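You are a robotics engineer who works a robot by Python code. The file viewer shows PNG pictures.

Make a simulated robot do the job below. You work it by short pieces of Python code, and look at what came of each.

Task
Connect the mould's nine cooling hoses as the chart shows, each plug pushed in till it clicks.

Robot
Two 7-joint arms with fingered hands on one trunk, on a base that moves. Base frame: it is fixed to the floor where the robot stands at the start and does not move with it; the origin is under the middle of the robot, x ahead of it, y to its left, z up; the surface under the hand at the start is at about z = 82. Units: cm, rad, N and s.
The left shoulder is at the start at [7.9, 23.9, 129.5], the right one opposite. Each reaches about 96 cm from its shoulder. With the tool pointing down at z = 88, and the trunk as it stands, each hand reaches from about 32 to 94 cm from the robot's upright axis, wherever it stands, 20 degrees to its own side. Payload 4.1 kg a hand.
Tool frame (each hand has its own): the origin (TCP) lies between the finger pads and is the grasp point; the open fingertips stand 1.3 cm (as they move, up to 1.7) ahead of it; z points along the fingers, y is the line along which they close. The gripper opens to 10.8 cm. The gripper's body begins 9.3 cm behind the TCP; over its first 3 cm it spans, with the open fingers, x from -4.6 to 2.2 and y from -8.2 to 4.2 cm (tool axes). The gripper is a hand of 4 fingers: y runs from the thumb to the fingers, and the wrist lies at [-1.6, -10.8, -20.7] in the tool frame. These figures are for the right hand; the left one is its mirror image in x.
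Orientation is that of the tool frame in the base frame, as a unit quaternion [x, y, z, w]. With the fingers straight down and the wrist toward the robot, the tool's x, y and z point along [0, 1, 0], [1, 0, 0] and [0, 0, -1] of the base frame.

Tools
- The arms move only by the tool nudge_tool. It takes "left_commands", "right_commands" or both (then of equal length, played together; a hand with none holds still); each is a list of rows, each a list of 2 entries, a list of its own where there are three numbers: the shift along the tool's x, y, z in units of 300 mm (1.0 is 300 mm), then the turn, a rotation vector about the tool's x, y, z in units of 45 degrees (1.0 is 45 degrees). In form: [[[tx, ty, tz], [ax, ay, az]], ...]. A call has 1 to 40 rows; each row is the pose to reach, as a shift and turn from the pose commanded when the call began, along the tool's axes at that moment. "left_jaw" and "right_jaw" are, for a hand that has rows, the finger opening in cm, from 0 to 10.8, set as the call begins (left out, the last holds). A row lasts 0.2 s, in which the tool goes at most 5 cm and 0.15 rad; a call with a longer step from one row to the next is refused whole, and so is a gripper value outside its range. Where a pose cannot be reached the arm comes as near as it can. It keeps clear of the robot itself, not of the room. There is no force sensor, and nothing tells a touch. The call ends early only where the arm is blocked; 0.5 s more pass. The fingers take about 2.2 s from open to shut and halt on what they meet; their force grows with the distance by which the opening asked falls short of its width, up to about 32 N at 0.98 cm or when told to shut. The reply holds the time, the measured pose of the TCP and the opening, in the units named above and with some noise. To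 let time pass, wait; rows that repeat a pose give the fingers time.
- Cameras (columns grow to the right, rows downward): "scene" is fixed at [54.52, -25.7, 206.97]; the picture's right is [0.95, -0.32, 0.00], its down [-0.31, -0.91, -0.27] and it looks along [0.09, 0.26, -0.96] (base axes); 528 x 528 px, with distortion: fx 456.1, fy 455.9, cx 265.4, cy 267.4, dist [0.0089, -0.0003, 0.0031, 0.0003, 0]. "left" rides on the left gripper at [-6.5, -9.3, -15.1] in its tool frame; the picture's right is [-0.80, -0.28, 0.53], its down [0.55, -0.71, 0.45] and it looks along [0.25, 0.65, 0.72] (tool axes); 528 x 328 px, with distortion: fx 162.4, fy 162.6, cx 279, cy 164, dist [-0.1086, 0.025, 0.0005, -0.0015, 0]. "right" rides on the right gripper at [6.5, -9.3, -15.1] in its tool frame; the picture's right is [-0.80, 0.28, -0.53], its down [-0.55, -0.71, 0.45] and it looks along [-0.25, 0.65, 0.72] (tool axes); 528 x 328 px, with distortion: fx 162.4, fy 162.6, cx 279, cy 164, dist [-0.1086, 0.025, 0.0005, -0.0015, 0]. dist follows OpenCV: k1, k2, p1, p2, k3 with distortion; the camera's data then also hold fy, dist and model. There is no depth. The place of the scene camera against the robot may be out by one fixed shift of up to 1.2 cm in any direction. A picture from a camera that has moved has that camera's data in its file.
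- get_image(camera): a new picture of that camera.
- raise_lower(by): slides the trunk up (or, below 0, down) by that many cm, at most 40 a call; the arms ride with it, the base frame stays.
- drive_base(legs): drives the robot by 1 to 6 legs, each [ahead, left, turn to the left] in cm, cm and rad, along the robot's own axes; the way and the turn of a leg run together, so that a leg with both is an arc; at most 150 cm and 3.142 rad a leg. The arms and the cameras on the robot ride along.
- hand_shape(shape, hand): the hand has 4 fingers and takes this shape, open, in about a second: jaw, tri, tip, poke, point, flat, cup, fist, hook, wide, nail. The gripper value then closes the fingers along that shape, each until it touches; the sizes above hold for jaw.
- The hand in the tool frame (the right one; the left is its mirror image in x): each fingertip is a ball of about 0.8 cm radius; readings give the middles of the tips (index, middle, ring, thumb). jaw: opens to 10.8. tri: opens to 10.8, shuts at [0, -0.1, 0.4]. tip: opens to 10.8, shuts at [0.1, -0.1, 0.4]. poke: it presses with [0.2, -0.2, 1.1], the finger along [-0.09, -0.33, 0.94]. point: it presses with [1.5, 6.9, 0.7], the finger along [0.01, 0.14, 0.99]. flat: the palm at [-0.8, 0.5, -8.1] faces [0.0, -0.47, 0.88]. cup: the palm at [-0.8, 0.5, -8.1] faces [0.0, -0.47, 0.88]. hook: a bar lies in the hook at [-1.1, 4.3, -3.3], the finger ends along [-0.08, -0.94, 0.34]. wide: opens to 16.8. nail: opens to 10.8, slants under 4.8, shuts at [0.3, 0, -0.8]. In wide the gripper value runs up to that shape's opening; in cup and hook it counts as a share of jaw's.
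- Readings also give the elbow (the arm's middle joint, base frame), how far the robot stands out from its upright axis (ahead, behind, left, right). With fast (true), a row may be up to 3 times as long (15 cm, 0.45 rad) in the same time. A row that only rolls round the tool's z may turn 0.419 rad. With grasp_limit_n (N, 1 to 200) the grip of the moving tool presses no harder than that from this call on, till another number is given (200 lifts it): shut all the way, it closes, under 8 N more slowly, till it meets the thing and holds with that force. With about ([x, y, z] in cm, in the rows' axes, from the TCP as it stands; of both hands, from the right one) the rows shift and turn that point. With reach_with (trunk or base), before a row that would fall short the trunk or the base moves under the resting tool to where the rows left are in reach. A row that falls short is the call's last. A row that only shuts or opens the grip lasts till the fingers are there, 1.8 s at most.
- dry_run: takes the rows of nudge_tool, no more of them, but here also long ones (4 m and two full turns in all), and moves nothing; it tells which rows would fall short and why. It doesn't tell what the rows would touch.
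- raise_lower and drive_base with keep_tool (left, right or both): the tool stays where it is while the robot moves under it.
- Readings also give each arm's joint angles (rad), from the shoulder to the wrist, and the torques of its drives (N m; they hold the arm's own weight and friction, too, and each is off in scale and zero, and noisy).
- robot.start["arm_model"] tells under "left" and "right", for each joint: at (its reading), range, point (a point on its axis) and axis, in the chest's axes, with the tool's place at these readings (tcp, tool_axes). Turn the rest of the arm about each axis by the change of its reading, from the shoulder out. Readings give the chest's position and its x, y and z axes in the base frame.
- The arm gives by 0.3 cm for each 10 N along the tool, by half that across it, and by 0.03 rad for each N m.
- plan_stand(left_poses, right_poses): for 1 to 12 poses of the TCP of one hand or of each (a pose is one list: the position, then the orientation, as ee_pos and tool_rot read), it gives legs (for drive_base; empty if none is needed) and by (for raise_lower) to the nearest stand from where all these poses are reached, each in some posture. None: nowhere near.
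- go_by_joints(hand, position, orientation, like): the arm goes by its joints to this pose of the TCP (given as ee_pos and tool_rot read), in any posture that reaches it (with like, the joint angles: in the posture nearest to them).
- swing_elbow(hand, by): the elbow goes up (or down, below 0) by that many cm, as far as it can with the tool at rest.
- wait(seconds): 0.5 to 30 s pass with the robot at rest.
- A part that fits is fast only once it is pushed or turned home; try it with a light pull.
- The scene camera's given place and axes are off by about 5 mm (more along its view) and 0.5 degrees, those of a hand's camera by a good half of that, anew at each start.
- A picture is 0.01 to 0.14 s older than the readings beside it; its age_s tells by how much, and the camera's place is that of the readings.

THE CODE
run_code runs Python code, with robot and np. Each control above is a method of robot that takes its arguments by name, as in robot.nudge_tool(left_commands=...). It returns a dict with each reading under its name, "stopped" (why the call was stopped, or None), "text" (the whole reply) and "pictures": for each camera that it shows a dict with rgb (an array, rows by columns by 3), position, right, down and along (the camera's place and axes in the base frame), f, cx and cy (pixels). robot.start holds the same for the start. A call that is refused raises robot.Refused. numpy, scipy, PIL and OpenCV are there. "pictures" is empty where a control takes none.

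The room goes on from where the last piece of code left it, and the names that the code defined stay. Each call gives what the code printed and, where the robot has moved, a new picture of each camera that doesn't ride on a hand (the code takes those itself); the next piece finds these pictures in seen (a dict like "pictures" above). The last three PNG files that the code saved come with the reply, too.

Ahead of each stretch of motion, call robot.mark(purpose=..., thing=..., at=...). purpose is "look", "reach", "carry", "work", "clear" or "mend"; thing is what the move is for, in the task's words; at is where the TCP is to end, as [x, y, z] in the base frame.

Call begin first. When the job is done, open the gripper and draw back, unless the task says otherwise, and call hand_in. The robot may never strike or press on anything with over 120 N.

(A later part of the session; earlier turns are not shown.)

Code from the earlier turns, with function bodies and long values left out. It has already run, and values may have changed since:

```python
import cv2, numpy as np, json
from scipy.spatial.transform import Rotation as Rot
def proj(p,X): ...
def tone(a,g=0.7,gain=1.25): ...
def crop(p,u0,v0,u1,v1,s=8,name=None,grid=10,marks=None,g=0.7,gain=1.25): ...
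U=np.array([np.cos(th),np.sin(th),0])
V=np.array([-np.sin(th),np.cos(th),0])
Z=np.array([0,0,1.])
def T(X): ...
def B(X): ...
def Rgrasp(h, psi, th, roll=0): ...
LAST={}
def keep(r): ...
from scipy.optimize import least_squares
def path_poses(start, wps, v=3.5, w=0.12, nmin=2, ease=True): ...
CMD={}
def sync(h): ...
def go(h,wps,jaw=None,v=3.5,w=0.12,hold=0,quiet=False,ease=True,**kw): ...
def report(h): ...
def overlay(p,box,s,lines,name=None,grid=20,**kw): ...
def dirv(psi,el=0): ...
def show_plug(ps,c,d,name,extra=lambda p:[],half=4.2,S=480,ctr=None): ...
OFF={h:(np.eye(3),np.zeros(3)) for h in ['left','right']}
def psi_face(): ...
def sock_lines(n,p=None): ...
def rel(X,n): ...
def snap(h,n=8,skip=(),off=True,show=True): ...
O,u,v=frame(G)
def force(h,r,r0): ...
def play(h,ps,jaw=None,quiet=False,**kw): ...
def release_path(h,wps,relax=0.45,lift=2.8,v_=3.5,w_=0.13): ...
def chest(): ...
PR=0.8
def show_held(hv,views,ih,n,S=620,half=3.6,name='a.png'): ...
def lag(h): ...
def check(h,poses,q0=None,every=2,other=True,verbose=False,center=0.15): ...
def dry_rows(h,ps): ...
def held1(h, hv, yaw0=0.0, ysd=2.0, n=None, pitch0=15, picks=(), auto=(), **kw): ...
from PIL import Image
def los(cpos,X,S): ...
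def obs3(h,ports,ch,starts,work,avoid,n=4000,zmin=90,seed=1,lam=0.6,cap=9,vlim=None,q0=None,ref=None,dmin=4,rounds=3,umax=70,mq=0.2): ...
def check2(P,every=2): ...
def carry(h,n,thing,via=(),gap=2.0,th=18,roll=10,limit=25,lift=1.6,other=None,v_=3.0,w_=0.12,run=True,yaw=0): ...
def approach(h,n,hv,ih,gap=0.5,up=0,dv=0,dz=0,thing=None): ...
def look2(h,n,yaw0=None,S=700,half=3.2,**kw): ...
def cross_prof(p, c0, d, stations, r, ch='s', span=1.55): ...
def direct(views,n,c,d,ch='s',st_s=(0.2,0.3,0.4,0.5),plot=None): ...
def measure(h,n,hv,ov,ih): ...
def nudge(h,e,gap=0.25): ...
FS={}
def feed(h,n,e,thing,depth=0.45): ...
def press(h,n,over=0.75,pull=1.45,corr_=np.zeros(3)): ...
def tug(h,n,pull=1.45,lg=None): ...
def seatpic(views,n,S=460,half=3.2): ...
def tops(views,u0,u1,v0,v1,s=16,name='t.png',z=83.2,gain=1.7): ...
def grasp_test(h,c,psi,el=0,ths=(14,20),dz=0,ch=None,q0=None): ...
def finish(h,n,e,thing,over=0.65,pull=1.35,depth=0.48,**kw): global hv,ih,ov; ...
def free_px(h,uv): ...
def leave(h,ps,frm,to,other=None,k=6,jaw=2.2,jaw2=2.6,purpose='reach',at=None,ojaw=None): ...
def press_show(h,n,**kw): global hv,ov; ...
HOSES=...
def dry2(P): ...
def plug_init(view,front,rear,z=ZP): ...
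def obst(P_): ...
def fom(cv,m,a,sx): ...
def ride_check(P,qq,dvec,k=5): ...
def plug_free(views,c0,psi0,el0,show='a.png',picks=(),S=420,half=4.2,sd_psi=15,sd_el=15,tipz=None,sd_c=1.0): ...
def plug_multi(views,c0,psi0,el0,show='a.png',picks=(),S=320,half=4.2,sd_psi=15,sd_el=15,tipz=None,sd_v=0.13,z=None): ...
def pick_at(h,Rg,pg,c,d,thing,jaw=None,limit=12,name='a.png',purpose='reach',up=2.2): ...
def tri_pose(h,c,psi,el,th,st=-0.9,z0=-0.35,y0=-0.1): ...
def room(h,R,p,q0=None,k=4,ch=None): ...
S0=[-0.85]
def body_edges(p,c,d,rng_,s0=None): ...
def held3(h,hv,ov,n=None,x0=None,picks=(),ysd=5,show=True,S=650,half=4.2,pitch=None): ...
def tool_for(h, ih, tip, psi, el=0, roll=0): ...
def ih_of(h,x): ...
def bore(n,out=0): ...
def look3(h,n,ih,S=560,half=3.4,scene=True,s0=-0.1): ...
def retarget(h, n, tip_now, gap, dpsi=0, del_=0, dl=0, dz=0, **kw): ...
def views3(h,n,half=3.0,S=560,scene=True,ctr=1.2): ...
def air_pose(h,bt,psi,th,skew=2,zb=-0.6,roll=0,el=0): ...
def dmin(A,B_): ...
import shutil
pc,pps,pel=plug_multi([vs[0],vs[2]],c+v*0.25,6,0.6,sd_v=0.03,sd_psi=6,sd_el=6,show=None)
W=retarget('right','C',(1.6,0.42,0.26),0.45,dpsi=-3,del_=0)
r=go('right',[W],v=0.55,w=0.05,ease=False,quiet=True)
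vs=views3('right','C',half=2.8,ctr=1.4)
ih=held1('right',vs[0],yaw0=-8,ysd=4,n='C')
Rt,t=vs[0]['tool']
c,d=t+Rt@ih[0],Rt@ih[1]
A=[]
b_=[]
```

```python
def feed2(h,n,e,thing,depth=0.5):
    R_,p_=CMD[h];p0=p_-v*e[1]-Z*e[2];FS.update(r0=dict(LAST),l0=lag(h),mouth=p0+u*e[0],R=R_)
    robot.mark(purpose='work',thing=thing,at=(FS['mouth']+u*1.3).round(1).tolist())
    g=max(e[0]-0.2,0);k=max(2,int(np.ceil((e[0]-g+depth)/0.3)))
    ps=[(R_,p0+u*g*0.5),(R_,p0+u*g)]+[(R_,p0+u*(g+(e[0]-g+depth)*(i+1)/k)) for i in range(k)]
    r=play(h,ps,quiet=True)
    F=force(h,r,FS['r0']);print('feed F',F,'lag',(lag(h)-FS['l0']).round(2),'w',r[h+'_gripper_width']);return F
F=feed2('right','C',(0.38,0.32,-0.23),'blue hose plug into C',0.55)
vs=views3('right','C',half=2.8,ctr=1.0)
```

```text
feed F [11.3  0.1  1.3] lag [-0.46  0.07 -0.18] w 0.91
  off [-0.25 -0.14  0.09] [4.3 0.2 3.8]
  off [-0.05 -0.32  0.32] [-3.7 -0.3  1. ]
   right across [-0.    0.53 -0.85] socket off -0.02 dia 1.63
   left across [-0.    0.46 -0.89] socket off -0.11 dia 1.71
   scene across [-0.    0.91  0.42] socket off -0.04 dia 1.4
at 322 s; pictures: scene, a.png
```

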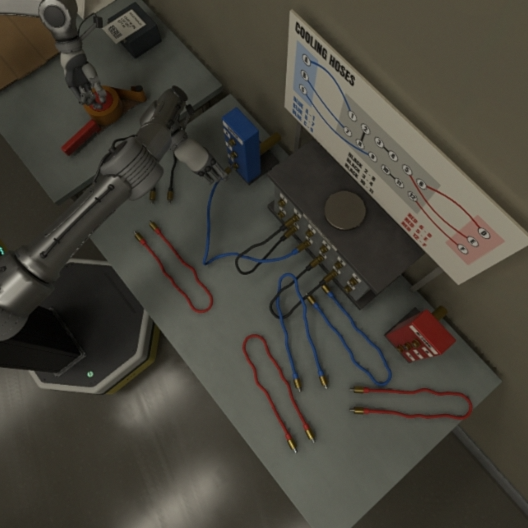

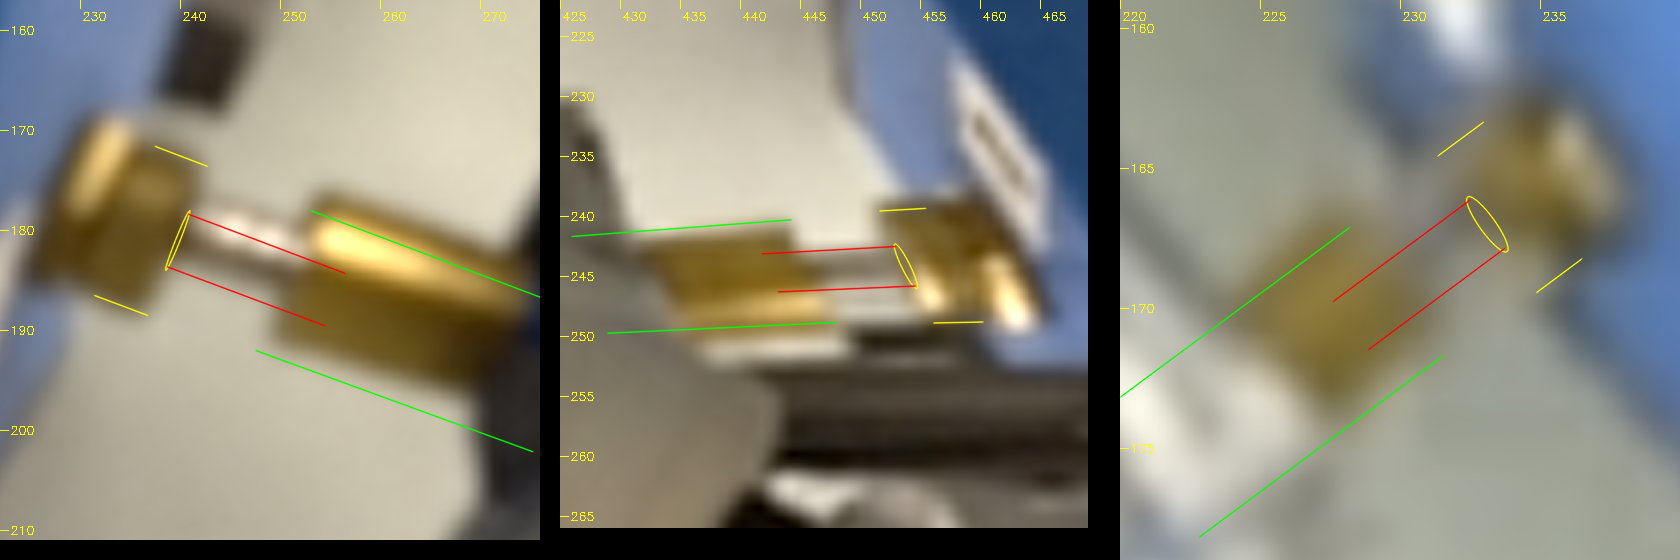

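```python
def unroll(p,n,s0=-1.6,s1=4.5,w_=1.8,k=90,gain=None):
    w=np.cross(u,bore(n)-p['position']);w/=np.linalg.norm(w)
    ss=np.arange(s1,s0,-1/k);ws=np.arange(w_,-w_,-1/k)
    X=bore(n)-u*ss[None,:,None]+w*ws[:,None,None];uv=proj(p,X.reshape(-1,3)).reshape(len(ws),len(ss),2).astype(np.float32)
    a=cv2.remap(np.asarray(p['rgb'],np.float32),uv[...,0],uv[...,1],cv2.INTER_CUBIC);im=tone(a,0.85,gain or 225/np.percentile(a,99))
    for y,col in [(0,(255,0,0)),(0.3,(255,120,0)),(-0.3,(255,120,0)),(0.8,(0,255,0)),(-0.8,(0,255,0))]:
        r_=int(round((w_-y)*k))
        for x in range(0,im.shape[1],14): im[r_,x:x+5]=col
    for s_ in (0,1.3): 
        x=int(round((s1-s_)*k))
        for y in range(0,im.shape[0],14): im[y:y+5,x]=(255,255,0)
    cv2.putText(im,p['cam']+' up='+str(T(w).round(2)[1:]),(4,14),0,0.45,(255,255,0),1);return im
Image.fromarray(np.hstack([unroll(p,'C') for p in vs])).save('a.png')
ih=held1('right',vs[0],yaw0=-8,ysd=4,n='C')
```

```text
boot [ 0.09  0.2  -0.62] yaw,pitch [-6.6 16. ] bias -0.01 tip [ 4.3  -0.29  0.59] sd [0.02 0.14 0.07] skew 9.1
  res [[1.3, -0.5, -1.2, 0.3, 0.0, -0.6], (22, 0.9)]
  tip gap,left,up [ 0.02 -0.58 -0.18] dir [ 1.2 -2.5]
at 322 s; pictures: a.png
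```

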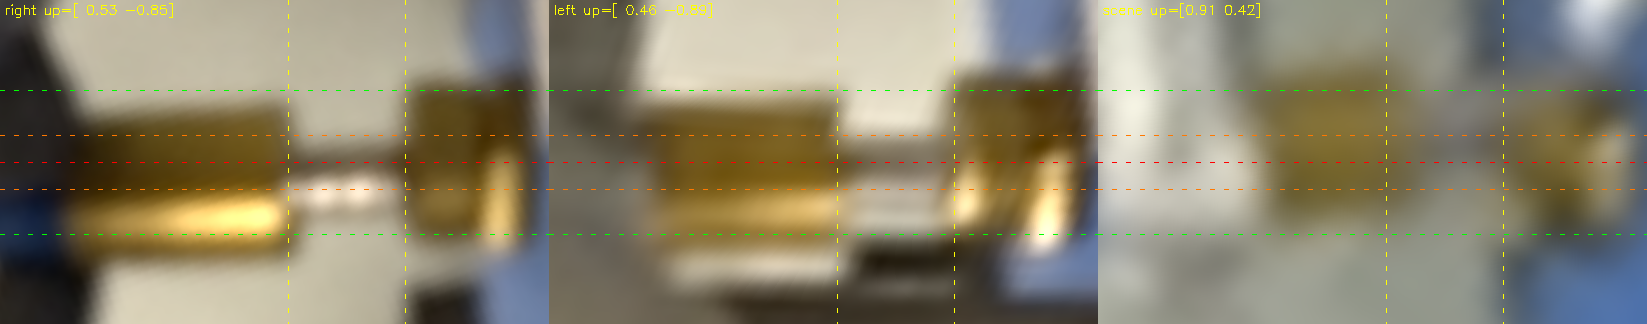

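```python
def adjust(h,n,du,dl,dz,dpsi=0,del_=0,gap=0.0):
    # turn about the plug's tip (taken at 'gap' before the mouth), then shift
    R_,p_=CMD[h];tip=bore(n,gap)-OFF[h][1];Rr=Rot.from_rotvec(Z*np.radians(dpsi)-v*np.radians(del_)).as_matrix()
    return Rr@R_,tip+Rr@(p_-tip)+u*du+v*dl+Z*dz
def strips(h,n,scene=True,name='a.png',**kw):
    oh='left' if h=='right' else 'right';vs=[snap(h,n=10,show=False),snap(oh,n=10,show=False)]+([snap('scene',n=10)] if scene else [])
    for p in vs[:2]:
        es,w,xs,p1=cross_prof(p,bore(n),u,(0.2,0.3,0.4,0.5),0.85,'s');ms=(es[0][0]+es[1][0])/2;dia=es[1][0]-es[0][0]
        if 1.5<dia<1.9: p['position']=p['position']-w*ms
        print('  ',p['cam'],'socket off',round(ms,2),'dia',round(dia,2))
    Image.fromarray(np.hstack([unroll(p,n,**kw) for p in vs])).save(name);return vs
R_,p_=CMD['right'];W=adjust('right','C',-0.72,-0.17,-0.28,dpsi=-3,del_=2)
robot.mark(purpose='mend',thing='blue hose plug into C',at=W[1].round(1).tolist())
r=play('right',[(R_,p_-u*0.6),W],quiet=True);print(r['right_gripper_width'],force('right',r,FS['r0']))
vs=strips('right','C')
```

```text
0.87 [ 0.1 -0.   1.7]
  off [ 0.15 -0.08  0.17] [0.5 5.  0.7]
  off [ 0.07 -0.05 -0.06] [-1.6 -0.8  1.2]
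   right socket off 0.01 dia 1.66
   left socket off 0.37 dia 1.72
at 323 s; pictures: scene, a.png
```

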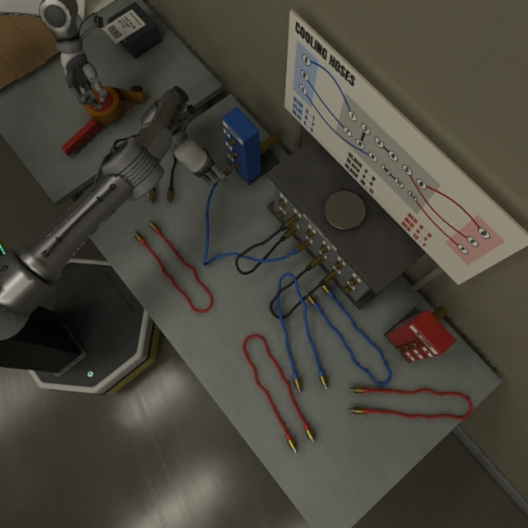

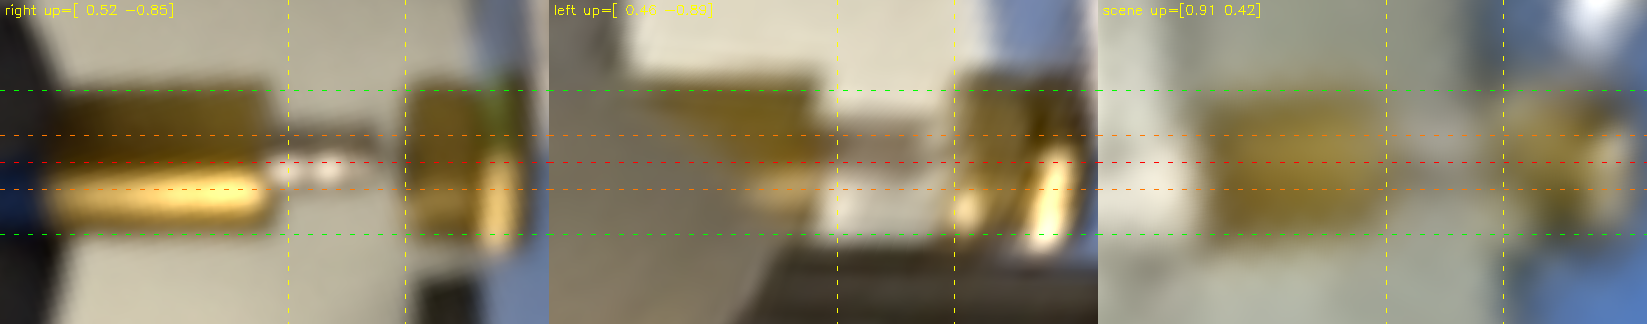

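```python
F=feed2('right','C',(0.22,0.02,-0.05),'blue hose plug into C',0.5)
vs=strips('right','C')
print(LAST['right_fingertips'])
```

```text
feed F [ 3.7  1.2 -1. ] lag [-0.17 -0.01  0.09] w 0.84
  off [-0.02 -0.19  0.11] [ 1.   7.  -1.5]
  off [0.01 0.05 0.  ] [ 0.4 -1.4  1.4]
   right socket off -0.03 dia 1.64
   left socket off 0.43 dia 1.68
[[0.42, 1.26, -0.79], [-0.94, -0.37, -6.4], [-2.67, -0.37, -7.1], [0.22, -1.12, -0.89]]
at 324 s; pictures: scene, a.png
```

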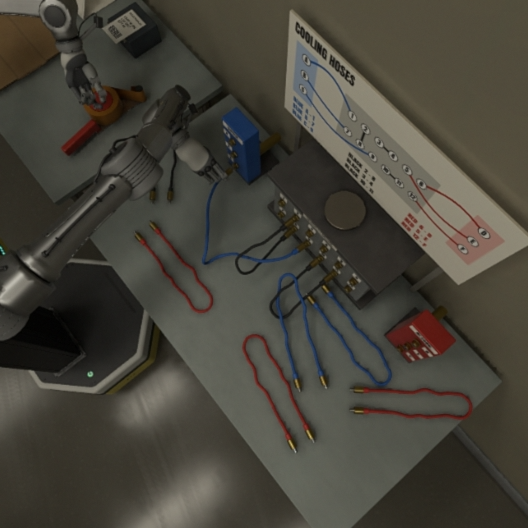

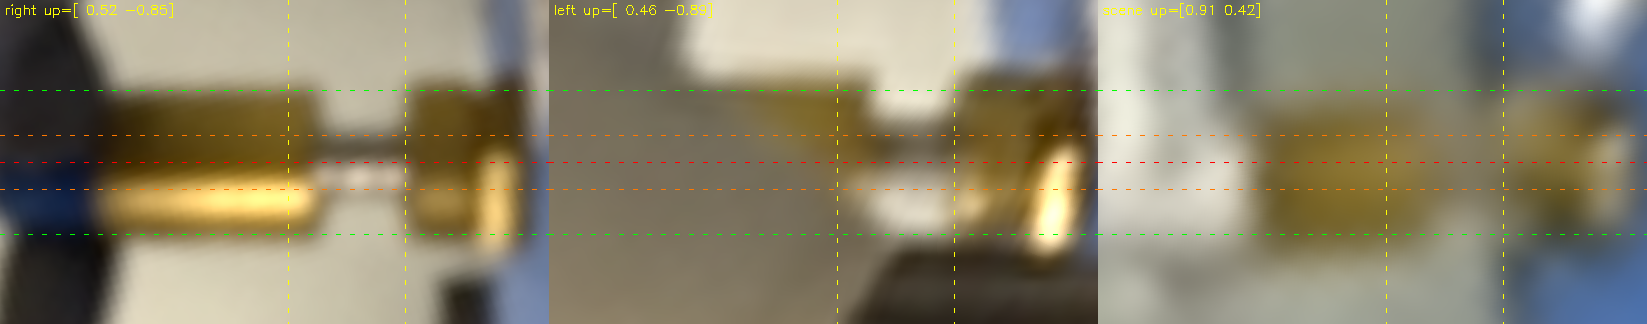

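```python
ok=press('right','C',over=0.8,pull=1.4,corr_=v*0.08)
vs=[snap('right',n=8,off=False,show=False),FS['seat'],snap('scene',n=8)]
Image.fromarray(np.hstack([unroll(p,'C') for p in vs])).save('a.png');print(LAST['right_fingertips'])
```

```text
press F [24.2 -1.7 -0.5] lag [-0.86  0.1   0.05] short of seat 0.06 w 0.91
pull F [-10.7   0.1   0.1] lag [ 0.41 -0.1   0.14] gave 0.14 w 0.87
LATCHED
[[0.32, 1.09, -0.82], [-0.94, -0.37, -6.4], [-2.67, -0.37, -7.1], [0.19, -1.16, -0.84]]
at 327 s; pictures: scene, a.png
```

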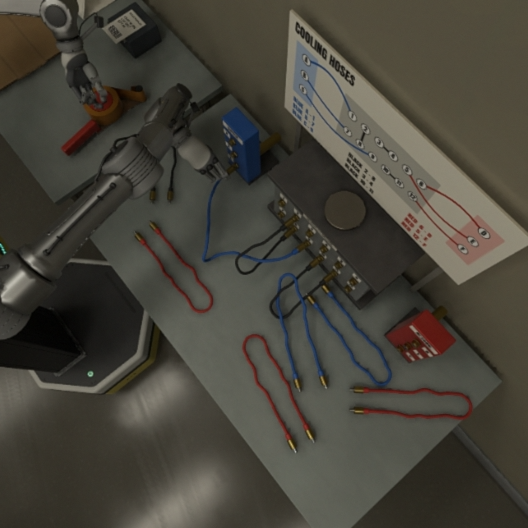

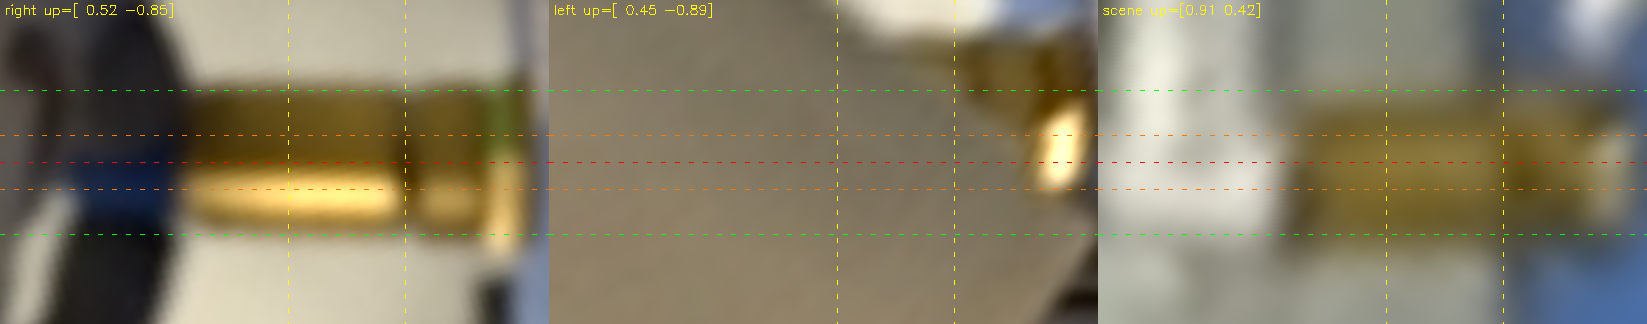

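```python
HOSES['b1c']=[(71.3,11.3,88.4),(65,10,87.3),(57,5,85),(48,-4,84)]
Rq=Rgrasp('right',70,5,5);pq=B([61,-34+18.3,102])
ps=release_path('right',[(Rgrasp('right',15,14,-12),B([65,10,97])),(Rq,pq)],relax=0.45,lift=3.0)
q=check('right',ps);dry_rows('right',ps)
ride_check({'right':ps,'left':[CMD['left']]},{'right':q,'left':np.array(LAST['left_joint angles'])},-V*18.3)
print(HOSES)
```

```text
rows 19 margin 0.15 ik err 0.0 q end [1.88, 1.6, -2.01, 1.81, -1.69, 0.87, -2.11]
   [(1.3, ('dip', 'pC'), 2), (1.5, ('ring', 'h_b1c'), 2), (1.9, ('mid', 'h_b1c'), 2), (2.1, ('thumbIP', 'pC'), 2), (2.7, ('wrist', 'h_b1c'), 0), (3.0, ('pip', 'pC'), 0), (3.2, ('mcp', 'sB'), 0)]
  dry: every row is in reach
  riding [(4.0, ('l', 'pip', 'tape')), (4.2, ('l', 'dip', 'tape')), (4.2, ('l', 'mid', 'tape')), (5.3, ('l', 'ring', 'tape')), (5.9, ('l', 'mcp', 'tape'))]
{'k2': [(71.5, -14.4, 89.2), (63, -14.5, 88), (58, -14, 89), (60, -12.5, 93), (66, -13.5, 96.3), (71.5, -14.4, 97.2)], 'k3': [(71.5, -25.4, 89), (60, -25.2, 86), (57.5, -28, 85), (60, -31, 86), (71.5, -30.9, 89)], 'b2': [(60, -25, 85), (62, -23.5, 86), (66, -22.8, 89), (67, -26, 90), (63, -34, 88)], 'b1': [(71.5, -19.9, 89.2), (64, -16.5, 88), (57, -11, 86.5), (51, -9.5, 85)], 'b1c': [(71.3, 11.3, 88.4), (65, 10, 87.3), (57, 5, 85), (48, -4, 84)]}
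at 327 s; pictures: scene
```

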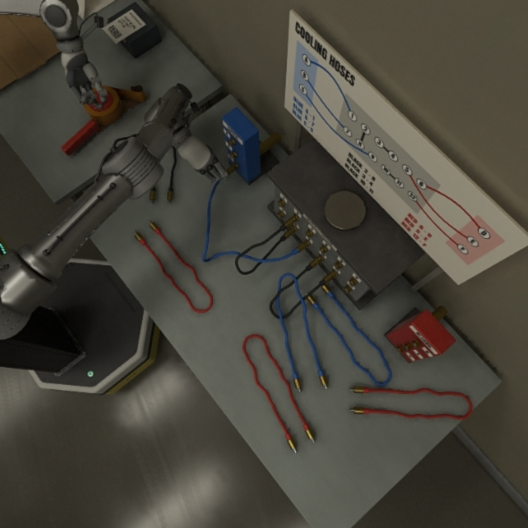

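```python
r=leave('right',ps,'blue hose plug in C','second blue hose',at=B([63,-34,88]))
r=keep(robot.drive_base(legs=[[0,-18.3,0]]));print(r['stopped'],T(chest()[0]))
sync('left');sync('right');report('right');report('left')
hv=snap('right',n=8);ov=snap('left',n=8);sc=snap('scene',n=8)
Image.fromarray(np.vstack([crop(hv,0,0,528,328,s=2.4,grid=40,gain=1.6),crop(ov,0,0,528,328,s=2.4,grid=40,gain=1.6)])).save('a.png')
crop(sc,120,130,440,460,s=3.6,name='b.png',grid=20)
```

```text
right t 332.5 T [ 61.18 -15.73 101.98] err [ 0.21 -0.1  -0.07] [0.16 0.04 0.04] [ 1. -5.  1.] w 2.61 tips [0.16, 2.17, -0.75] [0.0, -1.98, -0.94] 
  q [1.97, 1.59, -2.12, 1.81, -1.68, 0.82, -2.1] tau [13.54, -3.24, 8.41, -3.04, 0.17, -0.52, -0.09] chest z 118.71
None [  2.60162908   6.82067637 118.72      ]
right t 334.5 T [ 61.25 -34.09 101.89] err [ 0.11 -0.06 -0.01] [-0.11  0.06  0.01] [-0.  0.  2.] w 2.61 tips [0.16, 2.17, -0.75] [0.0, -1.98, -0.94] 
  q [1.96, 1.58, -2.12, 1.81, -1.67, 0.83, -2.11] tau [13.84, -3.0, 8.74, -2.77, 0.29, -0.63, -0.16] chest z 118.72
left t 334.5 T [56.13 25.63 98.76] err [ 0.02 -0.01 -0.  ] [-0.02  0.01  0.  ] [-1.  1. -1.] w 2.61 tips [-0.2, 2.04, -0.72] [0.03, -2.15, -0.85] 
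  q [1.12, 1.22, -1.18, 1.63, -1.02, 1.4, -0.86] tau [19.99, 11.92, 9.39, 0.46, 1.42, -0.04, 0.12] chest z 118.72
  right edges 116 0 mad 0.06 corr [-0.12  0.04 -0.04] [-0.2 -0.5  0.6] bias [0.37 0.  ]
  off [ 0.06  0.07 -0.05] [0.3 0.2 1.4]
  left edges 20 2 mad 0.06 corr [0.18 0.32 0.  ] [-1.6  3.8  0.7] bias [ 0.21 -0.98]
  off [ 0.12 -0.4   0.14] [-3.7 -1.5  1.5]
at 335 s; pictures: scene, a.png, b.png
```

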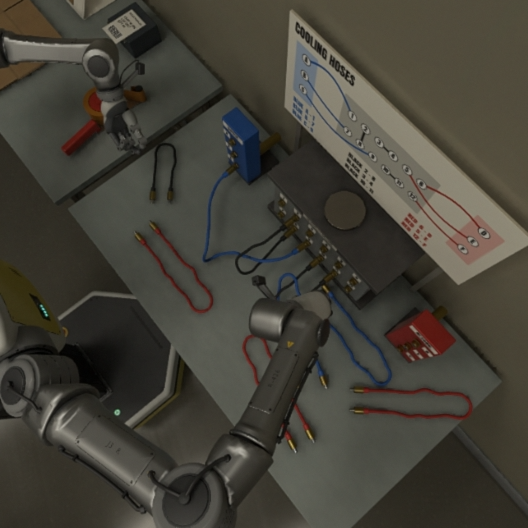

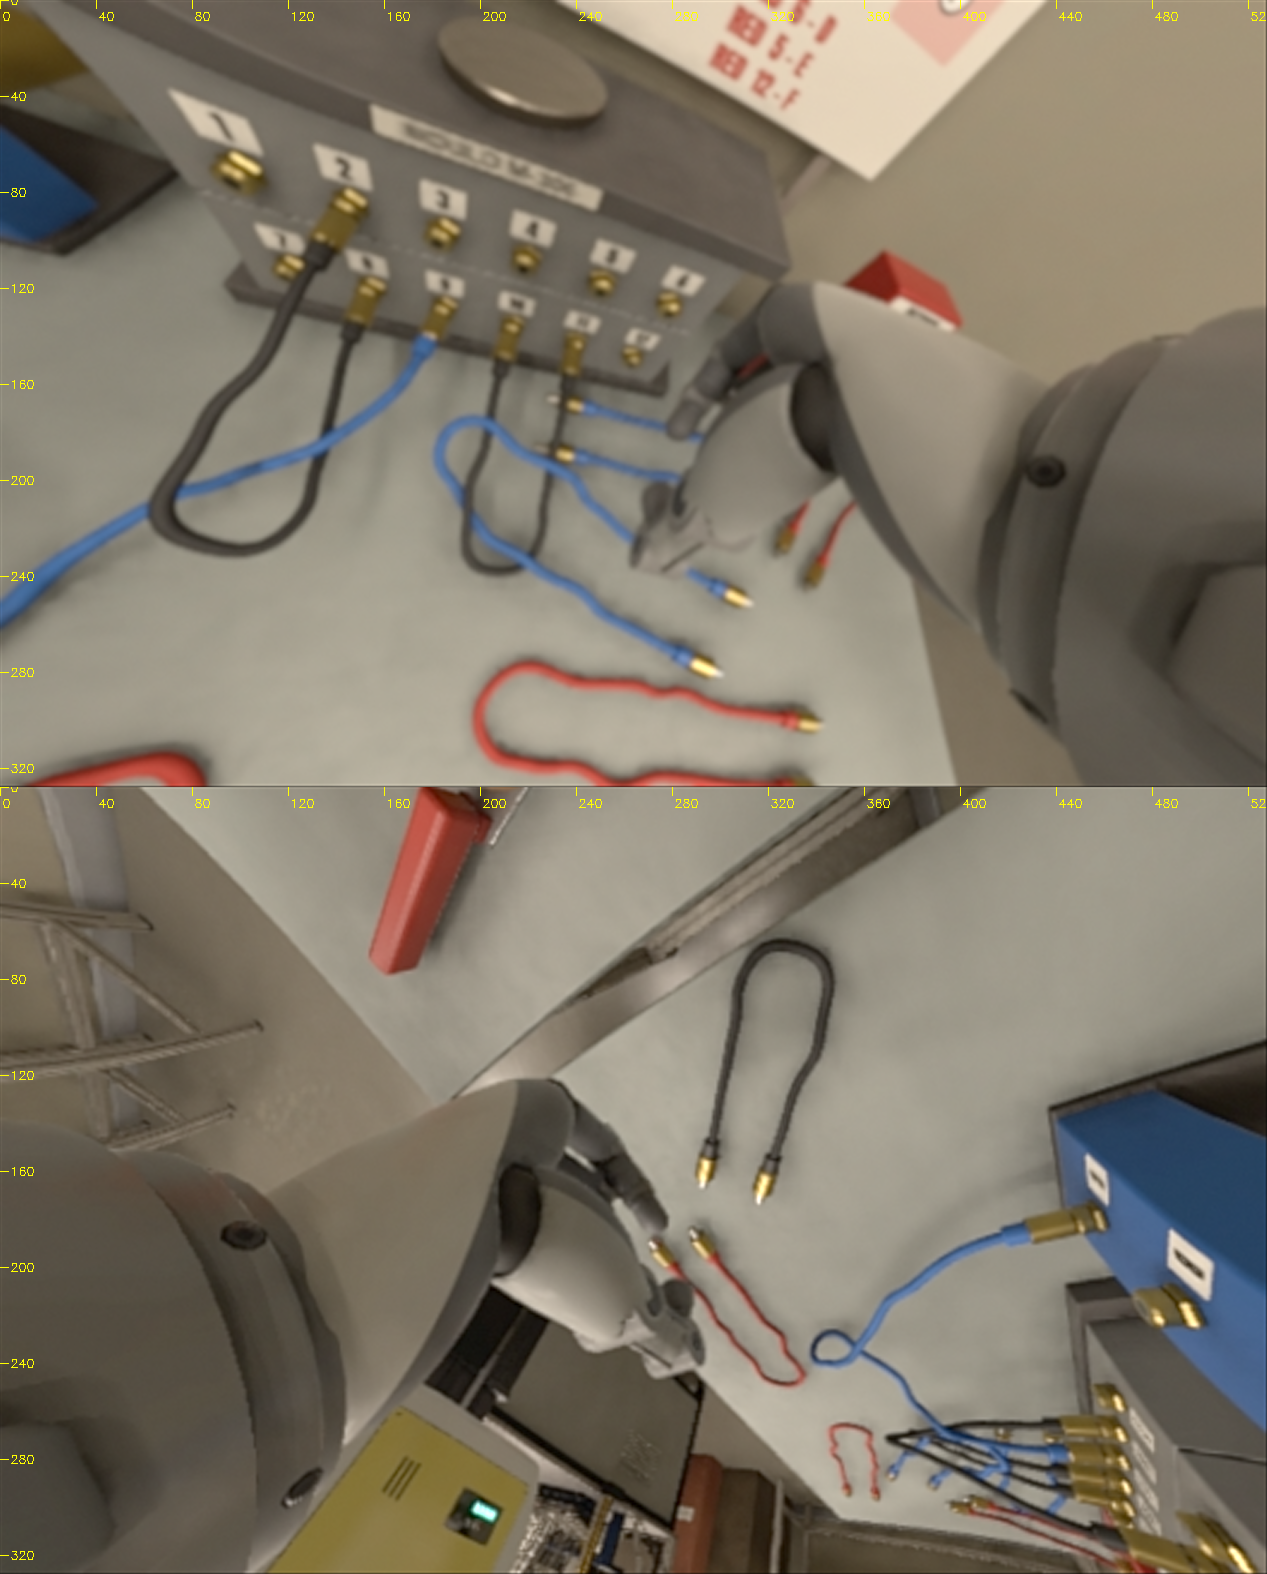

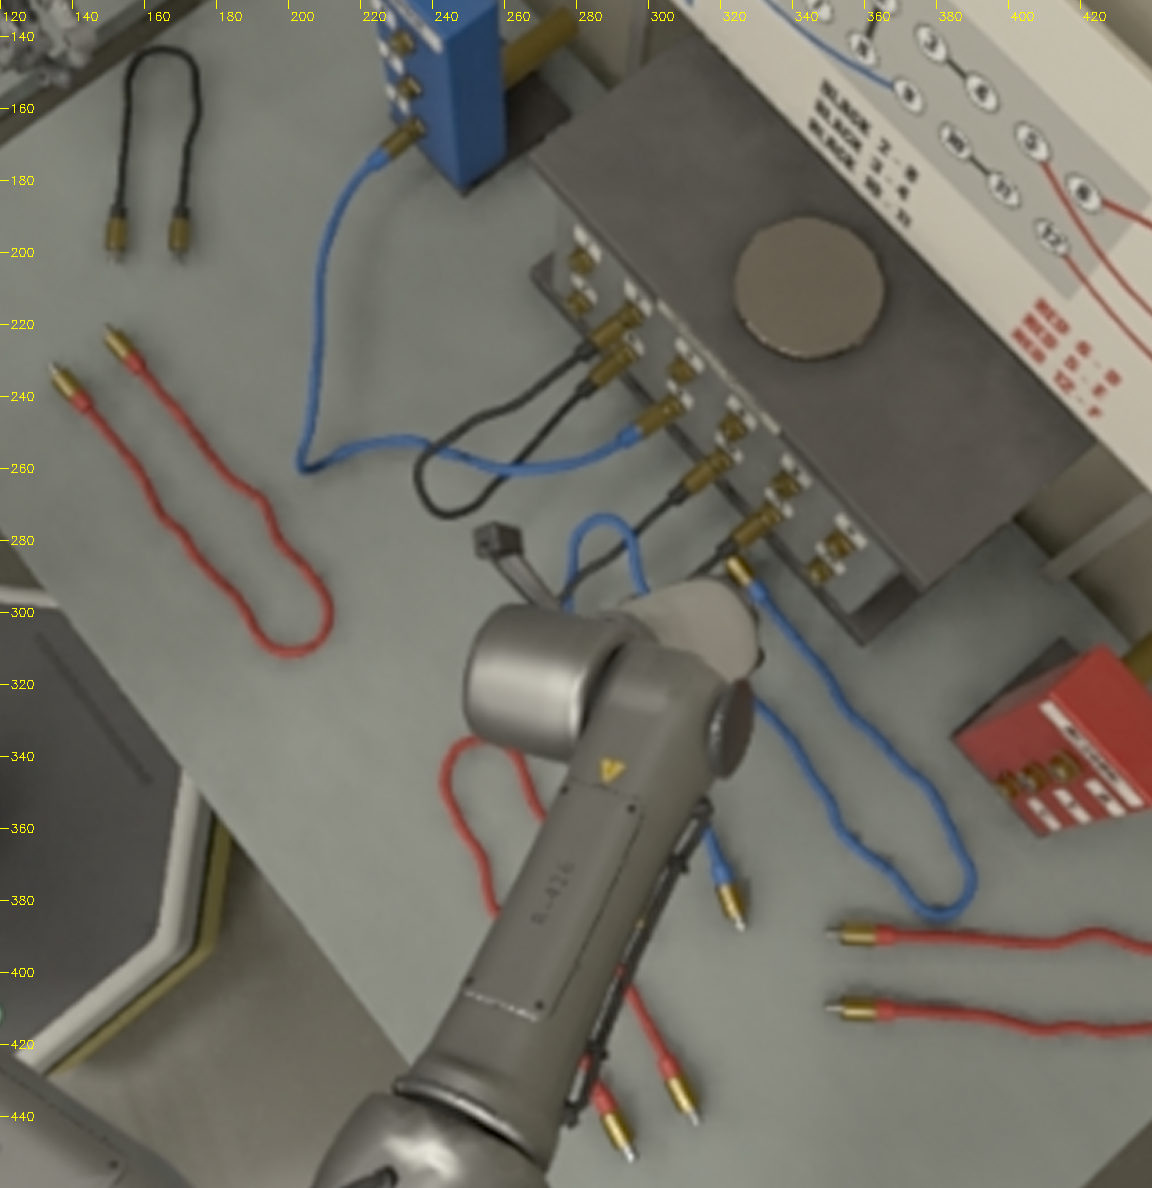

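```python
from scipy.interpolate import splprep,splev,CubicSpline
def dens2(P,n=200):
    P=np.asarray(P,float);s=np.r_[0,np.cumsum(np.linalg.norm(np.diff(P,axis=0),axis=1))];Q=CubicSpline(s,P)(np.linspace(0,s[-1],n*4))
    s=np.r_[0,np.cumsum(np.linalg.norm(np.diff(Q,axis=0),axis=1))];t=np.linspace(0,s[-1],n);return np.stack([np.interp(t,s,Q[:,i]) for i in range(Q.shape[1])],1)
def d2poly(X,P):
    a=P[:-1];d=np.diff(P,axis=0);t=np.clip(((X[:,None]-a)*d).sum(2)/(d*d).sum(1),0,1);D=X[:,None]-(a+t[...,None]*d);k=np.linalg.norm(D,axis=2).argmin(1);i=np.arange(len(X))
    e=D[i,k];nn=np.stack([-d[k,1],d[k,0]],1);return np.linalg.norm(e,axis=1)*np.sign((e*nn).sum(1)+1e-12)
def Bm(P): return np.asarray(P)@np.array([U,V,Z])
def Tm(P): return np.asarray(P)@np.array([U,V,Z]).T
def fit_curve(obs,init,n=22,wend=3,sm=1.2):
    X0=dens2(init,n);L=[(p,np.array(P,float)) for p,P in obs]
    def res(x):
        X=x.reshape(-1,3);D=dens2(X,70);R=[]
        for p,P in L:
            uv=proj(p,Bm(D));k=np.linalg.norm(Bm(X.mean(0))-p['position'])/p['f'];R.append(d2poly(P,uv)*k/0.12)
        l=np.linalg.norm(np.diff(X,axis=0),axis=1)
        R+=[(l-l.mean())*4,np.diff(X,2,axis=0).ravel()*sm,(X[0]-X0[0])*wend,(X[-1]-X0[-1])*wend,np.minimum(X[:,2]-82.9,0)*10]
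        return np.concatenate(R)
    s=least_squares(res,X0.ravel(),loss='soft_l1',max_nfev=40);X=s.x.reshape(-1,3);print('len',np.linalg.norm(np.diff(dens2(X),axis=0),axis=1).sum().round(1),'cost',round(s.cost,1));return X
sco=vs[2]
R24=lambda L:np.array(L)/2.4;L24=lambda L:(np.array(L)-[0,787])/2.4;S3=lambda L:np.array(L)/3+60;S36=lambda L:np.array(L)/3.6+[120,130]
o_b2=[(hv,R24([(722,590),(690,572),(632,540),(600,505),(570,475),(520,452),(495,430),(470,420),(448,430),(439,455),(447,482),(470,510),(490,538),(540,570),(580,592),(605,615),(650,640),(685,658)])),
 (sco,S3([(783,945),(765,885),(745,830),(735,770),(728,720),(712,690),(705,655),(683,642),(662,660),(655,710),(660,770),(678,820),(682,865),(706,950)]))]
C3={}
C3['b2']=fit_curve(o_b2,[(57,-48.3,83.5),(60,-40,86),(64,-32,88),(66,-25,89.5),(63,-22.5,88),(60,-25,85),(57,-32,86),(51,-44.7,83.4)],n=26)
o_k3=[(hv,R24([(500,370),(495,410),(488,460),(472,485),(466,530),(472,560),(500,571),(528,560),(543,535),(548,490),(560,440),(568,390)])),(sco,S3([(745,622),(715,652),(690,680),(660,695),(636,725),(636,755),(660,772),(685,765),(705,735),(745,700),(787,665)]))]
C3['k3']=fit_curve(o_k3,[T(bore(10,3)),(60,-25.2,86),(57.5,-28,85),(60,-31,86),T(bore(11,3))],n=16)
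o_k2=[(hv,R24([(318,258),(285,315),(262,365),(215,405),(185,450),(160,500),(170,530),(210,548),(255,548),(295,530),(313,490),(325,420),(340,370),(352,330)])),(sc,S36([(585,352),(545,385),(510,405),(470,420),(435,445),(418,475),(428,505),(450,514),(478,500),(510,465),(550,425),(585,390)]))]
C3['k2']=fit_curve(o_k2,[T(bore(2,3)),(66,-13.5,96.3),(60,-12.5,93),(57,-14,89),(63,-14.5,88),T(bore(8,3))],n=16)
o_b1=[(sc,S36([(632,435),(590,457),(545,468),(500,466),(450,452),(405,440),(360,445),(330,460),(303,468),(310,420),(318,350),(322,270),(335,215),(355,183),(378,160)])),(ov,L24([(1015,1232),(965,1245),(920,1272),(885,1305),(868,1338),(848,1360),(822,1362),(814,1348),(828,1333),(850,1340),(870,1358),(900,1382),(920,1412),(945,1435),(990,1448),(1050,1453)])),(hv,R24([(425,348),(395,392),(350,428),(300,455),(240,472),(180,492),(140,517),(70,560),(0,615)]))]
C3['b1']=fit_curve(o_b1,[T(bore(9,3)),(64,-17.5,89),(58,-11,88),(53,-6,85),(49,-5,83.2),(47,-4.5,85.5),(49.5,-3.5,87.5),(54,0,86),(60,6,86.5),(66,10,88),T(bore('C',3))],n=28,sm=0.7)
for k in C3: print(k,C3[k].round(1).tolist())
LL=[(Bm(dens2(X)),(255,255,0)) for X in C3.values()]
Image.fromarray(np.hstack([overlay(hv,(0,80,330,300),2.5,LL,gain=1.5),overlay(ov,(320,140,500,300),3.4375,LL,gain=1.5)[:550]])).save('a.png')
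```

```text
len 61.3 cost 19.9
code211:6: RuntimeWarning: invalid value encountered in divide
  a=P[:-1];d=np.diff(P,axis=0);t=np.clip(((X[:,None]-a)*d).sum(2)/(d*d).sum(1),0,1);D=X[:,None]-(a+t[...,None]*d);k=np.linalg.norm(D,axis=2).argmin(1);i=np.arange(len(X))
len 36.6 cost 9.6
len 36.2 cost 10.1
len 70.4 cost 31.0
b2 [[56.7, -48.9, 83.6], [57.5, -46.5, 84.0], [58.5, -44.3, 84.5], [59.5, -42.0, 85.1], [60.1, -39.7, 85.6], [60.9, -37.4, 86.3], [62.4, -35.5, 87.1], [63.7, -33.5, 87.7], [65.0, -31.4, 88.0], [65.5, -29.0, 88.2], [66.4, -26.8, 88.6], [67.3, -24.6, 89.0], [65.8, -22.7, 88.8], [64.0, -23.0, 87.3], [62.4, -24.2, 86.0], [61.1, -26.0, 85.1], [59.4, -27.7, 84.7], [58.3, -29.8, 85.1], [57.3, -32.0, 85.7], [56.4, -34.1, 86.4], [54.8, -35.8, 87.2], [53.9, -37.9, 87.9], [52.8, -39.9, 87.8], [52.0, -41.8, 86.8], [51.5, -43.6, 85.2], [51.0, -45.0, 83.4]]
k3 [[72.2, -25.4, 89.4], [69.8, -25.6, 88.9], [67.4, -25.9, 88.3], [65.1, -26.1, 87.5], [63.0, -25.3, 86.6], [60.8, -25.5, 85.5], [58.7, -25.9, 84.4], [57.4, -27.6, 83.5], [57.8, -29.9, 83.5], [59.4, -31.4, 84.4], [61.2, -31.1, 86.0], [63.0, -30.8, 87.6], [65.1, -30.9, 88.8], [67.4, -30.9, 89.6], [69.9, -30.9, 89.7], [72.3, -30.8, 89.5]]
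k2 [[72.2, -14.5, 97.3], [69.9, -14.4, 96.7], [67.6, -14.1, 95.8], [65.7, -13.5, 94.5], [63.5, -12.5, 94.0], [61.2, -12.1, 93.4], [58.9, -12.0, 92.8], [57.2, -13.0, 91.5], [57.0, -14.6, 89.8], [58.2, -15.9, 88.2], [60.4, -15.9, 87.6], [62.8, -15.6, 87.8], [65.1, -15.2, 88.3], [67.5, -15.1, 88.7], [69.9, -14.9, 89.1], [72.2, -14.6, 89.4]]
b1 [[72.3, -19.8, 89.5], [69.8, -19.5, 90.0], [67.4, -18.9, 90.0], [65.1, -17.6, 90.0], [63.1, -16.0, 89.9], [61.7, -13.8, 89.5], [60.9, -11.5, 88.5], [60.1, -9.4, 87.0], [58.3, -7.7, 86.2], [57.6, -5.6, 85.0], [56.0, -5.8, 83.2], [54.7, -6.5, 85.3], [52.6, -4.7, 84.8], [49.9, -4.5, 84.7], [47.4, -4.2, 85.6], [49.3, -3.8, 87.1], [51.8, -3.4, 87.5], [54.2, -3.0, 86.9], [54.9, -0.8, 85.8], [56.6, 0.9, 85.2], [58.8, 2.2, 85.5], [60.2, 3.9, 86.6], [61.7, 5.4, 87.9], [63.5, 7.1, 88.2], [65.4, 8.7, 87.9], [67.5, 10.2, 87.9], [69.9, 10.8, 87.8], [72.4, 11.1, 88.2]]
at 335 s; pictures: a.png
```

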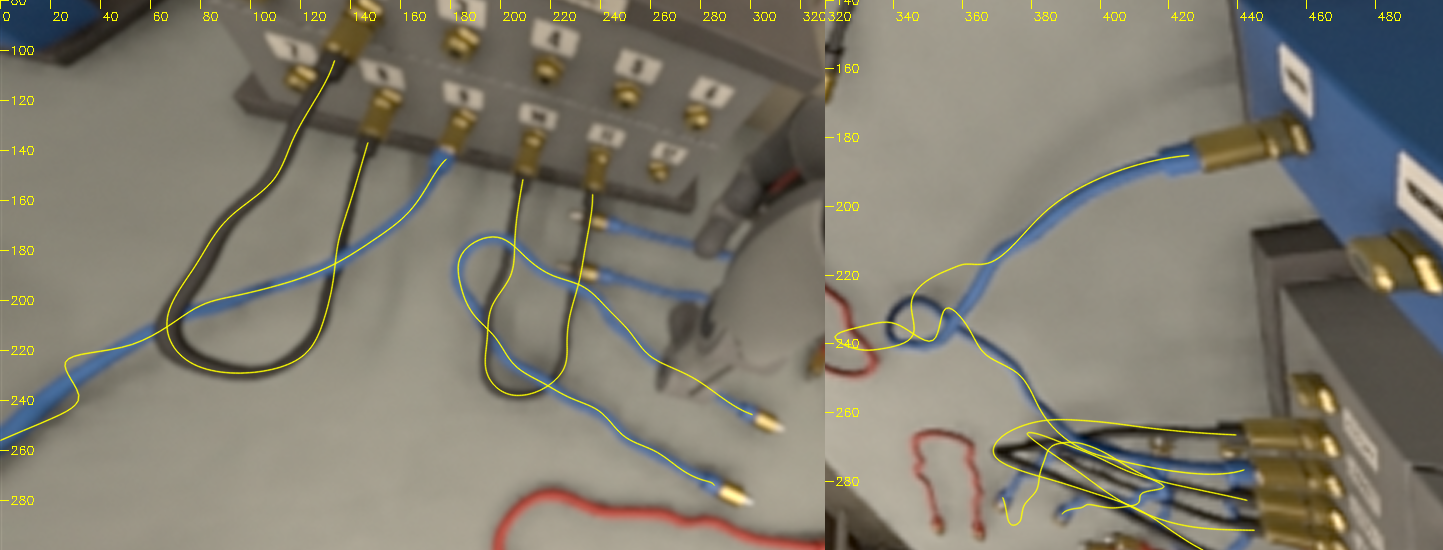

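```python
def skewm(a):
    S=np.zeros(a.shape[:-1]+(3,3));S[...,0,1]=-a[...,2];S[...,0,2]=a[...,1];S[...,1,0]=a[...,2];S[...,1,2]=-a[...,0];S[...,2,0]=-a[...,1];S[...,2,1]=a[...,0];return S
class Rod:
    # table frame; segment 0 = plug A (tip first), last = plug B; rest shape: flat hairpin
    def __init__(s,mid,psi,L=56,gap=5.3,n=22,EI=12.,w=0.0055,P=0.2,mu=0.6,GJ=0.8):
        # mid: middle between the two body centres; plug A is the LEFT one of the heading
        s.EI,s.mu=EI,mu;R=gap/2;leg=(L-np.pi*R)/2;ss=np.linspace(0,L,n+1)
        def pt(t):
            if t<leg: return (-t,R)
            if t>L-leg: return (-(L-t),-R)
            a=(t-leg)/R;return (-leg-R*np.sin(a),R*np.cos(a))
        X=np.array([(5.1,R)]+[pt(t) for t in ss]+[(5.1,-R)])-[2.6,0];c,sn=np.cos(np.radians(psi)),np.sin(np.radians(psi));X=X@np.array([[c,sn],[-sn,c]])+mid[:2]
        d=np.diff(X,axis=0);s.l=np.linalg.norm(d,axis=1);s.N=len(d);s.R=Rot.from_euler('z',np.arctan2(d[:,1],d[:,0])[:,None]).as_matrix();s.p=np.r_[X[0],83.3]
        s.Q=np.einsum('nji,njk->nik',s.R[:-1],s.R[1:]);h=L/n;s.K=np.array([GJ*EI,EI,EI])/h
        S=[(0,0.2,0.3,0.04*P),(0,1.4,0.8,0.46*P),(0,3.6,0.8,0.46*P),(0,4.8,0.55,0.04*P)]
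        for i in range(1,s.N-1): S+=[(i,s.l[i]*f,0.4,w*h/3) for f in (1/6,.5,5/6)]
        S+=[(s.N-1,5.1-a,r,m) for i,a,r,m in S[:4][::-1]]
        s.si=np.array([a[0] for a in S]);s.sa,s.sr,s.sw=[np.array([a[k] for a in S]) for k in (1,2,3)]
        s.W=(np.arange(s.N)[None]<s.si[:,None])*s.l[None]+(np.arange(s.N)[None]==s.si[:,None])*s.sa[:,None];s.obs=[];s.M=0;s.F=0
    def pts(s): return s.p+s.W@s.R[:,:,0]
    def nodes(s): return s.p+np.r_[[[0,0,0]],np.cumsum(s.l[:,None]*s.R[:,:,0],0)]
    def plug(s,k):
        X=s.nodes();d=-s.R[0,:,0] if k==0 else s.R[-1,:,0];c=(X[0] if k==0 else X[-1])-d*2.5
        return c,np.degrees(np.arctan2(d[1],d[0])),np.degrees(np.arcsin(d[2]))
    def frame(s,k): return s.R[0]@np.diag([-1,-1,1]) if k==0 else s.R[-1]
    def step(s,hold={},cage=None,post=None,it=8,visc=0.002,kc=30.):
        # hold: {0|1:(R_plug,centre)}; cage: point the hose slides through; post: (xy, radius) upright finger
        X0=s.pts();N=s.N;nd=3+3*N
        for _ in range(it):
            t=s.R[:,:,0];X=s.pts();J=np.zeros((len(X),3,nd));J[:,:,:3]=np.eye(3);J[:,:,3:]=(-s.W[:,:,None,None]*skewm(t)[None]).transpose(0,2,1,3).reshape(len(X),3,-1)
            f=np.zeros_like(X);Kp=np.zeros((len(X),3,3));f[:,2]-=s.sw;dx=X-X0;f-=visc*dx;Kp+=np.eye(3)*visc
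            pen=82.5+s.sr-X[:,2];kz=s.sw/0.02+0.3;Nn=np.maximum(pen,0)*kz;f[:,2]+=Nn;Kp[:,2,2]+=kz*(pen>-0.01)
            c=s.mu*Nn/np.maximum(np.linalg.norm(dx[:,:2],axis=1),0.004);f[:,:2]-=c[:,None]*dx[:,:2];Kp[:,0,0]+=c;Kp[:,1,1]+=c
            wall=np.where(((X[:,1]<-3)&(X[:,1]>-42)&(X[:,2]<104.7))|((abs(X[:,1]-11.3)<4.5)|(abs(X[:,1]+56.7)<4.5))&(X[:,2]<107),X[:,0]+s.sr-76.3,-1);m=(wall>0)&(wall<3);f[m,0]-=wall[m]*3;Kp[m,0,0]+=3
            for O,ro in s.obs:
                a=O[:-1];d=np.diff(O,axis=0);tt=np.clip(((X[:,None]-a)*d).sum(2)/(d*d).sum(1),0,1);D=X[:,None]-(a+tt[...,None]*d);k=np.linalg.norm(D,axis=2).argmin(1);e=D[np.arange(len(X)),k];dn=np.linalg.norm(e,axis=1)+1e-9
                pe=ro+s.sr+0.1-dn;m=pe>0;nn=e[m]/dn[m,None];f[m]+=nn*pe[m,None]*2;Kp[m]+=2*nn[:,:,None]*nn[:,None]
                c=0.3*pe[m]*2/np.maximum(np.linalg.norm(dx[m],axis=1),0.02);f[m]-=c[:,None]*dx[m];Kp[m]+=c[:,None,None]*np.eye(3)
            if post is not None:
                e=X[:,:2]-post[0];dn=np.linalg.norm(e,axis=1);pe=post[1]+s.sr-dn;m=pe>0;nn=np.c_[e[m]/dn[m,None],np.zeros(m.sum())];f[m]+=nn*pe[m,None]*2;Kp[m]+=2*nn[:,:,None]*nn[:,None]
            if cage is not None:
                lo=max(getattr(s,'ck',0)-2,4) if hasattr(s,'ck') else 4;hi=min(s.ck+3,len(X)-4) if hasattr(s,'ck') else len(X)-4
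                k=lo+np.linalg.norm(X[lo:hi]-cage,axis=1).argmin();s.ck=k;tg=t[s.si[k]];Pm=np.eye(3)-np.outer(tg,tg)*(4<k<len(X)-5);s.F=Pm@(cage-X[k])*3;f[k]+=s.F;Kp[k]+=3*Pm
                c=0.4*np.linalg.norm(s.F)/max(abs((dx[k]-s.dc)@tg),0.02);f[k]-=c*((dx[k]-s.dc)@tg)*tg;Kp[k]+=c*np.outer(tg,tg)
            g=np.einsum('nij,ni->j',J,f);H=J.reshape(-1,nd).T@np.einsum('nij,njk->nik',Kp,J).reshape(-1,nd)
            th=Rot.from_matrix(np.einsum('nji,nkj,nkl->nil',s.Q,s.R[:-1],s.R[1:])).as_rotvec();m_=np.einsum('nij,nj->ni',s.R[1:],th*s.K);Kj=np.einsum('nij,j,nkj->nik',s.R[1:],s.K,s.R[1:])
            for j in range(N-1):
                a,b=slice(3+3*j,6+3*j),slice(6+3*j,9+3*j);g[a]+=m_[j];g[b]-=m_[j];H[a,a]+=Kj[j];H[b,b]+=Kj[j];H[a,b]-=Kj[j];H[b,a]-=Kj[j]
            Fs=np.abs(s.W.T@f).sum(1)
            H[np.arange(3,nd),np.arange(3,nd)]+=np.repeat(Fs*0.7+0.05,3)
            for k,(Rh,ch_) in hold.items():
                i=0 if k==0 else N-1;ip=3 if k==0 else len(X)-4;a=slice(3+3*i,6+3*i);e=ch_-Rh[:,0]*2.3-X[ip];g+=J[ip].T@e*30;H+=J[ip].T@J[ip]*30
                er=Rot.from_matrix(Rh@s.frame(k).T).as_rotvec();g[a]+=er*300;H[a,a]+=np.eye(3)*300
                if k==list(hold)[-1]: s.M=Rh.T@(-er*300);s.F=e*30
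            d=np.linalg.solve(H,g);mv=np.abs(J@d).max();d*=min(1,0.35/max(mv,1e-9))
            s.p=s.p+d[:3];s.R=Rot.from_rotvec(d[3:].reshape(-1,3)).as_matrix()@s.R
            if mv<0.004: break
        return np.abs(s.pts()-X0).max()
def Rplug(psi,el=0,roll=0): return Rot.from_euler('ZYX',[psi,-el,roll],degrees=True).as_matrix()
def rod_carry(rod,k,wps,fixed={},ds=0.3,log=None):
    # wps: [(centre,psi,el,roll)], from where the plug lies
    W=[(rod.frame(k),rod.plug(k)[0])]+[(Rplug(*w[1:]) if len(w)>2 else w[1],np.array(w[0],float)) for w in wps];ps=path_poses(W[0],W[1:],v=ds,w=0.025,ease=False);Ms=[]
    for i,(R_,c) in enumerate(ps):
        rod.step({**fixed,k:(R_,c)});Ms.append(rod.M)
        if log is not None and i%12==0: log.append(rod.nodes())
    for i in range(25): rod.step({**fixed,k:ps[-1]})
    if log is not None: log.append(rod.nodes())
    return ps[-1],np.abs(Ms[3:]).max(0).round(1),rod.M.round(1)
def rod_plot(logs,name='a.png',obs=(),s=5):
    ims=[]
    for log in logs:
        im=np.full((int(98*s),int(122*s),3),255,np.uint8);f=lambda X:np.c_[(38-X[:,1])*s,(86-X[:,0])*s].astype(np.int32);g=lambda X:np.c_[(38-X[:,1])*s,(97-(X[:,2]-82.5))*s].astype(np.int32)
        cv2.polylines(im,[f(np.array([[31,35],[31,-80],[86,-80]]))],False,(150,150,150),1)
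        for a,b in [(-3,-42),(15.5,7),(-52.5,-61)]: cv2.polylines(im,[f(np.array([[86,a],[76.5,a],[76.5,b],[86,b]]))],False,(90,90,90),2)
        for O in obs: cv2.polylines(im,[f(O)],False,(0,0,0),2);cv2.polylines(im,[g(O)],False,(0,0,0),1)
        for i,X in enumerate(log):
            k=i/max(len(log)-1,1);col=(int(255*k),int(190*(1-k)*(k>0)),int(255*(1-k)));wd=2 if i in(0,len(log)-1) else 1
            for pr in (f,g):
                cv2.polylines(im,[pr(X)],False,col,wd,cv2.LINE_AA)
                for e in (X[:2],X[-2:]): cv2.polylines(im,[pr(e)],False,col,wd+2)
        ims.append(im)
    if len(ims)%2 and len(ims)>1: ims.append(ims[0]*0+255)
    Image.fromarray(ims[0] if len(ims)==1 else np.vstack([np.hstack(ims[i:i+2]) for i in range(0,len(ims),2)])).save(name)
import time
Tb=lambda n,o=1.2:T(bore(n,o))
# calibration: the short black hoses and the blue C-9 with its twist
t0=time.time()
for EI in (8,12,20):
    rd=Rod(np.array([74,-28.1]),0,L=32,n=14,EI=EI);rd.p[2]=89.4
    for i in range(150): rd.step({0:(Rplug(0),Tb(10)),1:(Rplug(0),Tb(11))})
    print(EI,'10-11 apex',rd.nodes()[8].round(1))
    rd=Rod(np.array([74,-14.4]),0,L=32,n=14,EI=EI);rd.p[2]=89.4
    for i in range(150):
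        k=min(i/80,1);rd.step({0:(Rplug(0),Tb(8)*k+(1-k)*np.array([74,-11.7,89.4])),1:(Rplug(0),Tb(2)*k+(1-k)*np.array([74,-17,89.4]))})
    print(EI,'2-8 apex',rd.nodes()[8].round(1))
print(time.time()-t0)
```

```text
8 10-11 apex [ 58.2 -28.2  83.8]
8 2-8 apex [ 57.5 -15.6  91.9]
12 10-11 apex [ 57.6 -28.2  85.4]
12 2-8 apex [ 57.4 -15.2  92.4]
20 10-11 apex [ 57.2 -28.2  86.9]
20 2-8 apex [ 57.4 -14.9  92.8]
1.37534499168396
at 335 s; pictures: none, as the robot has not moved
```

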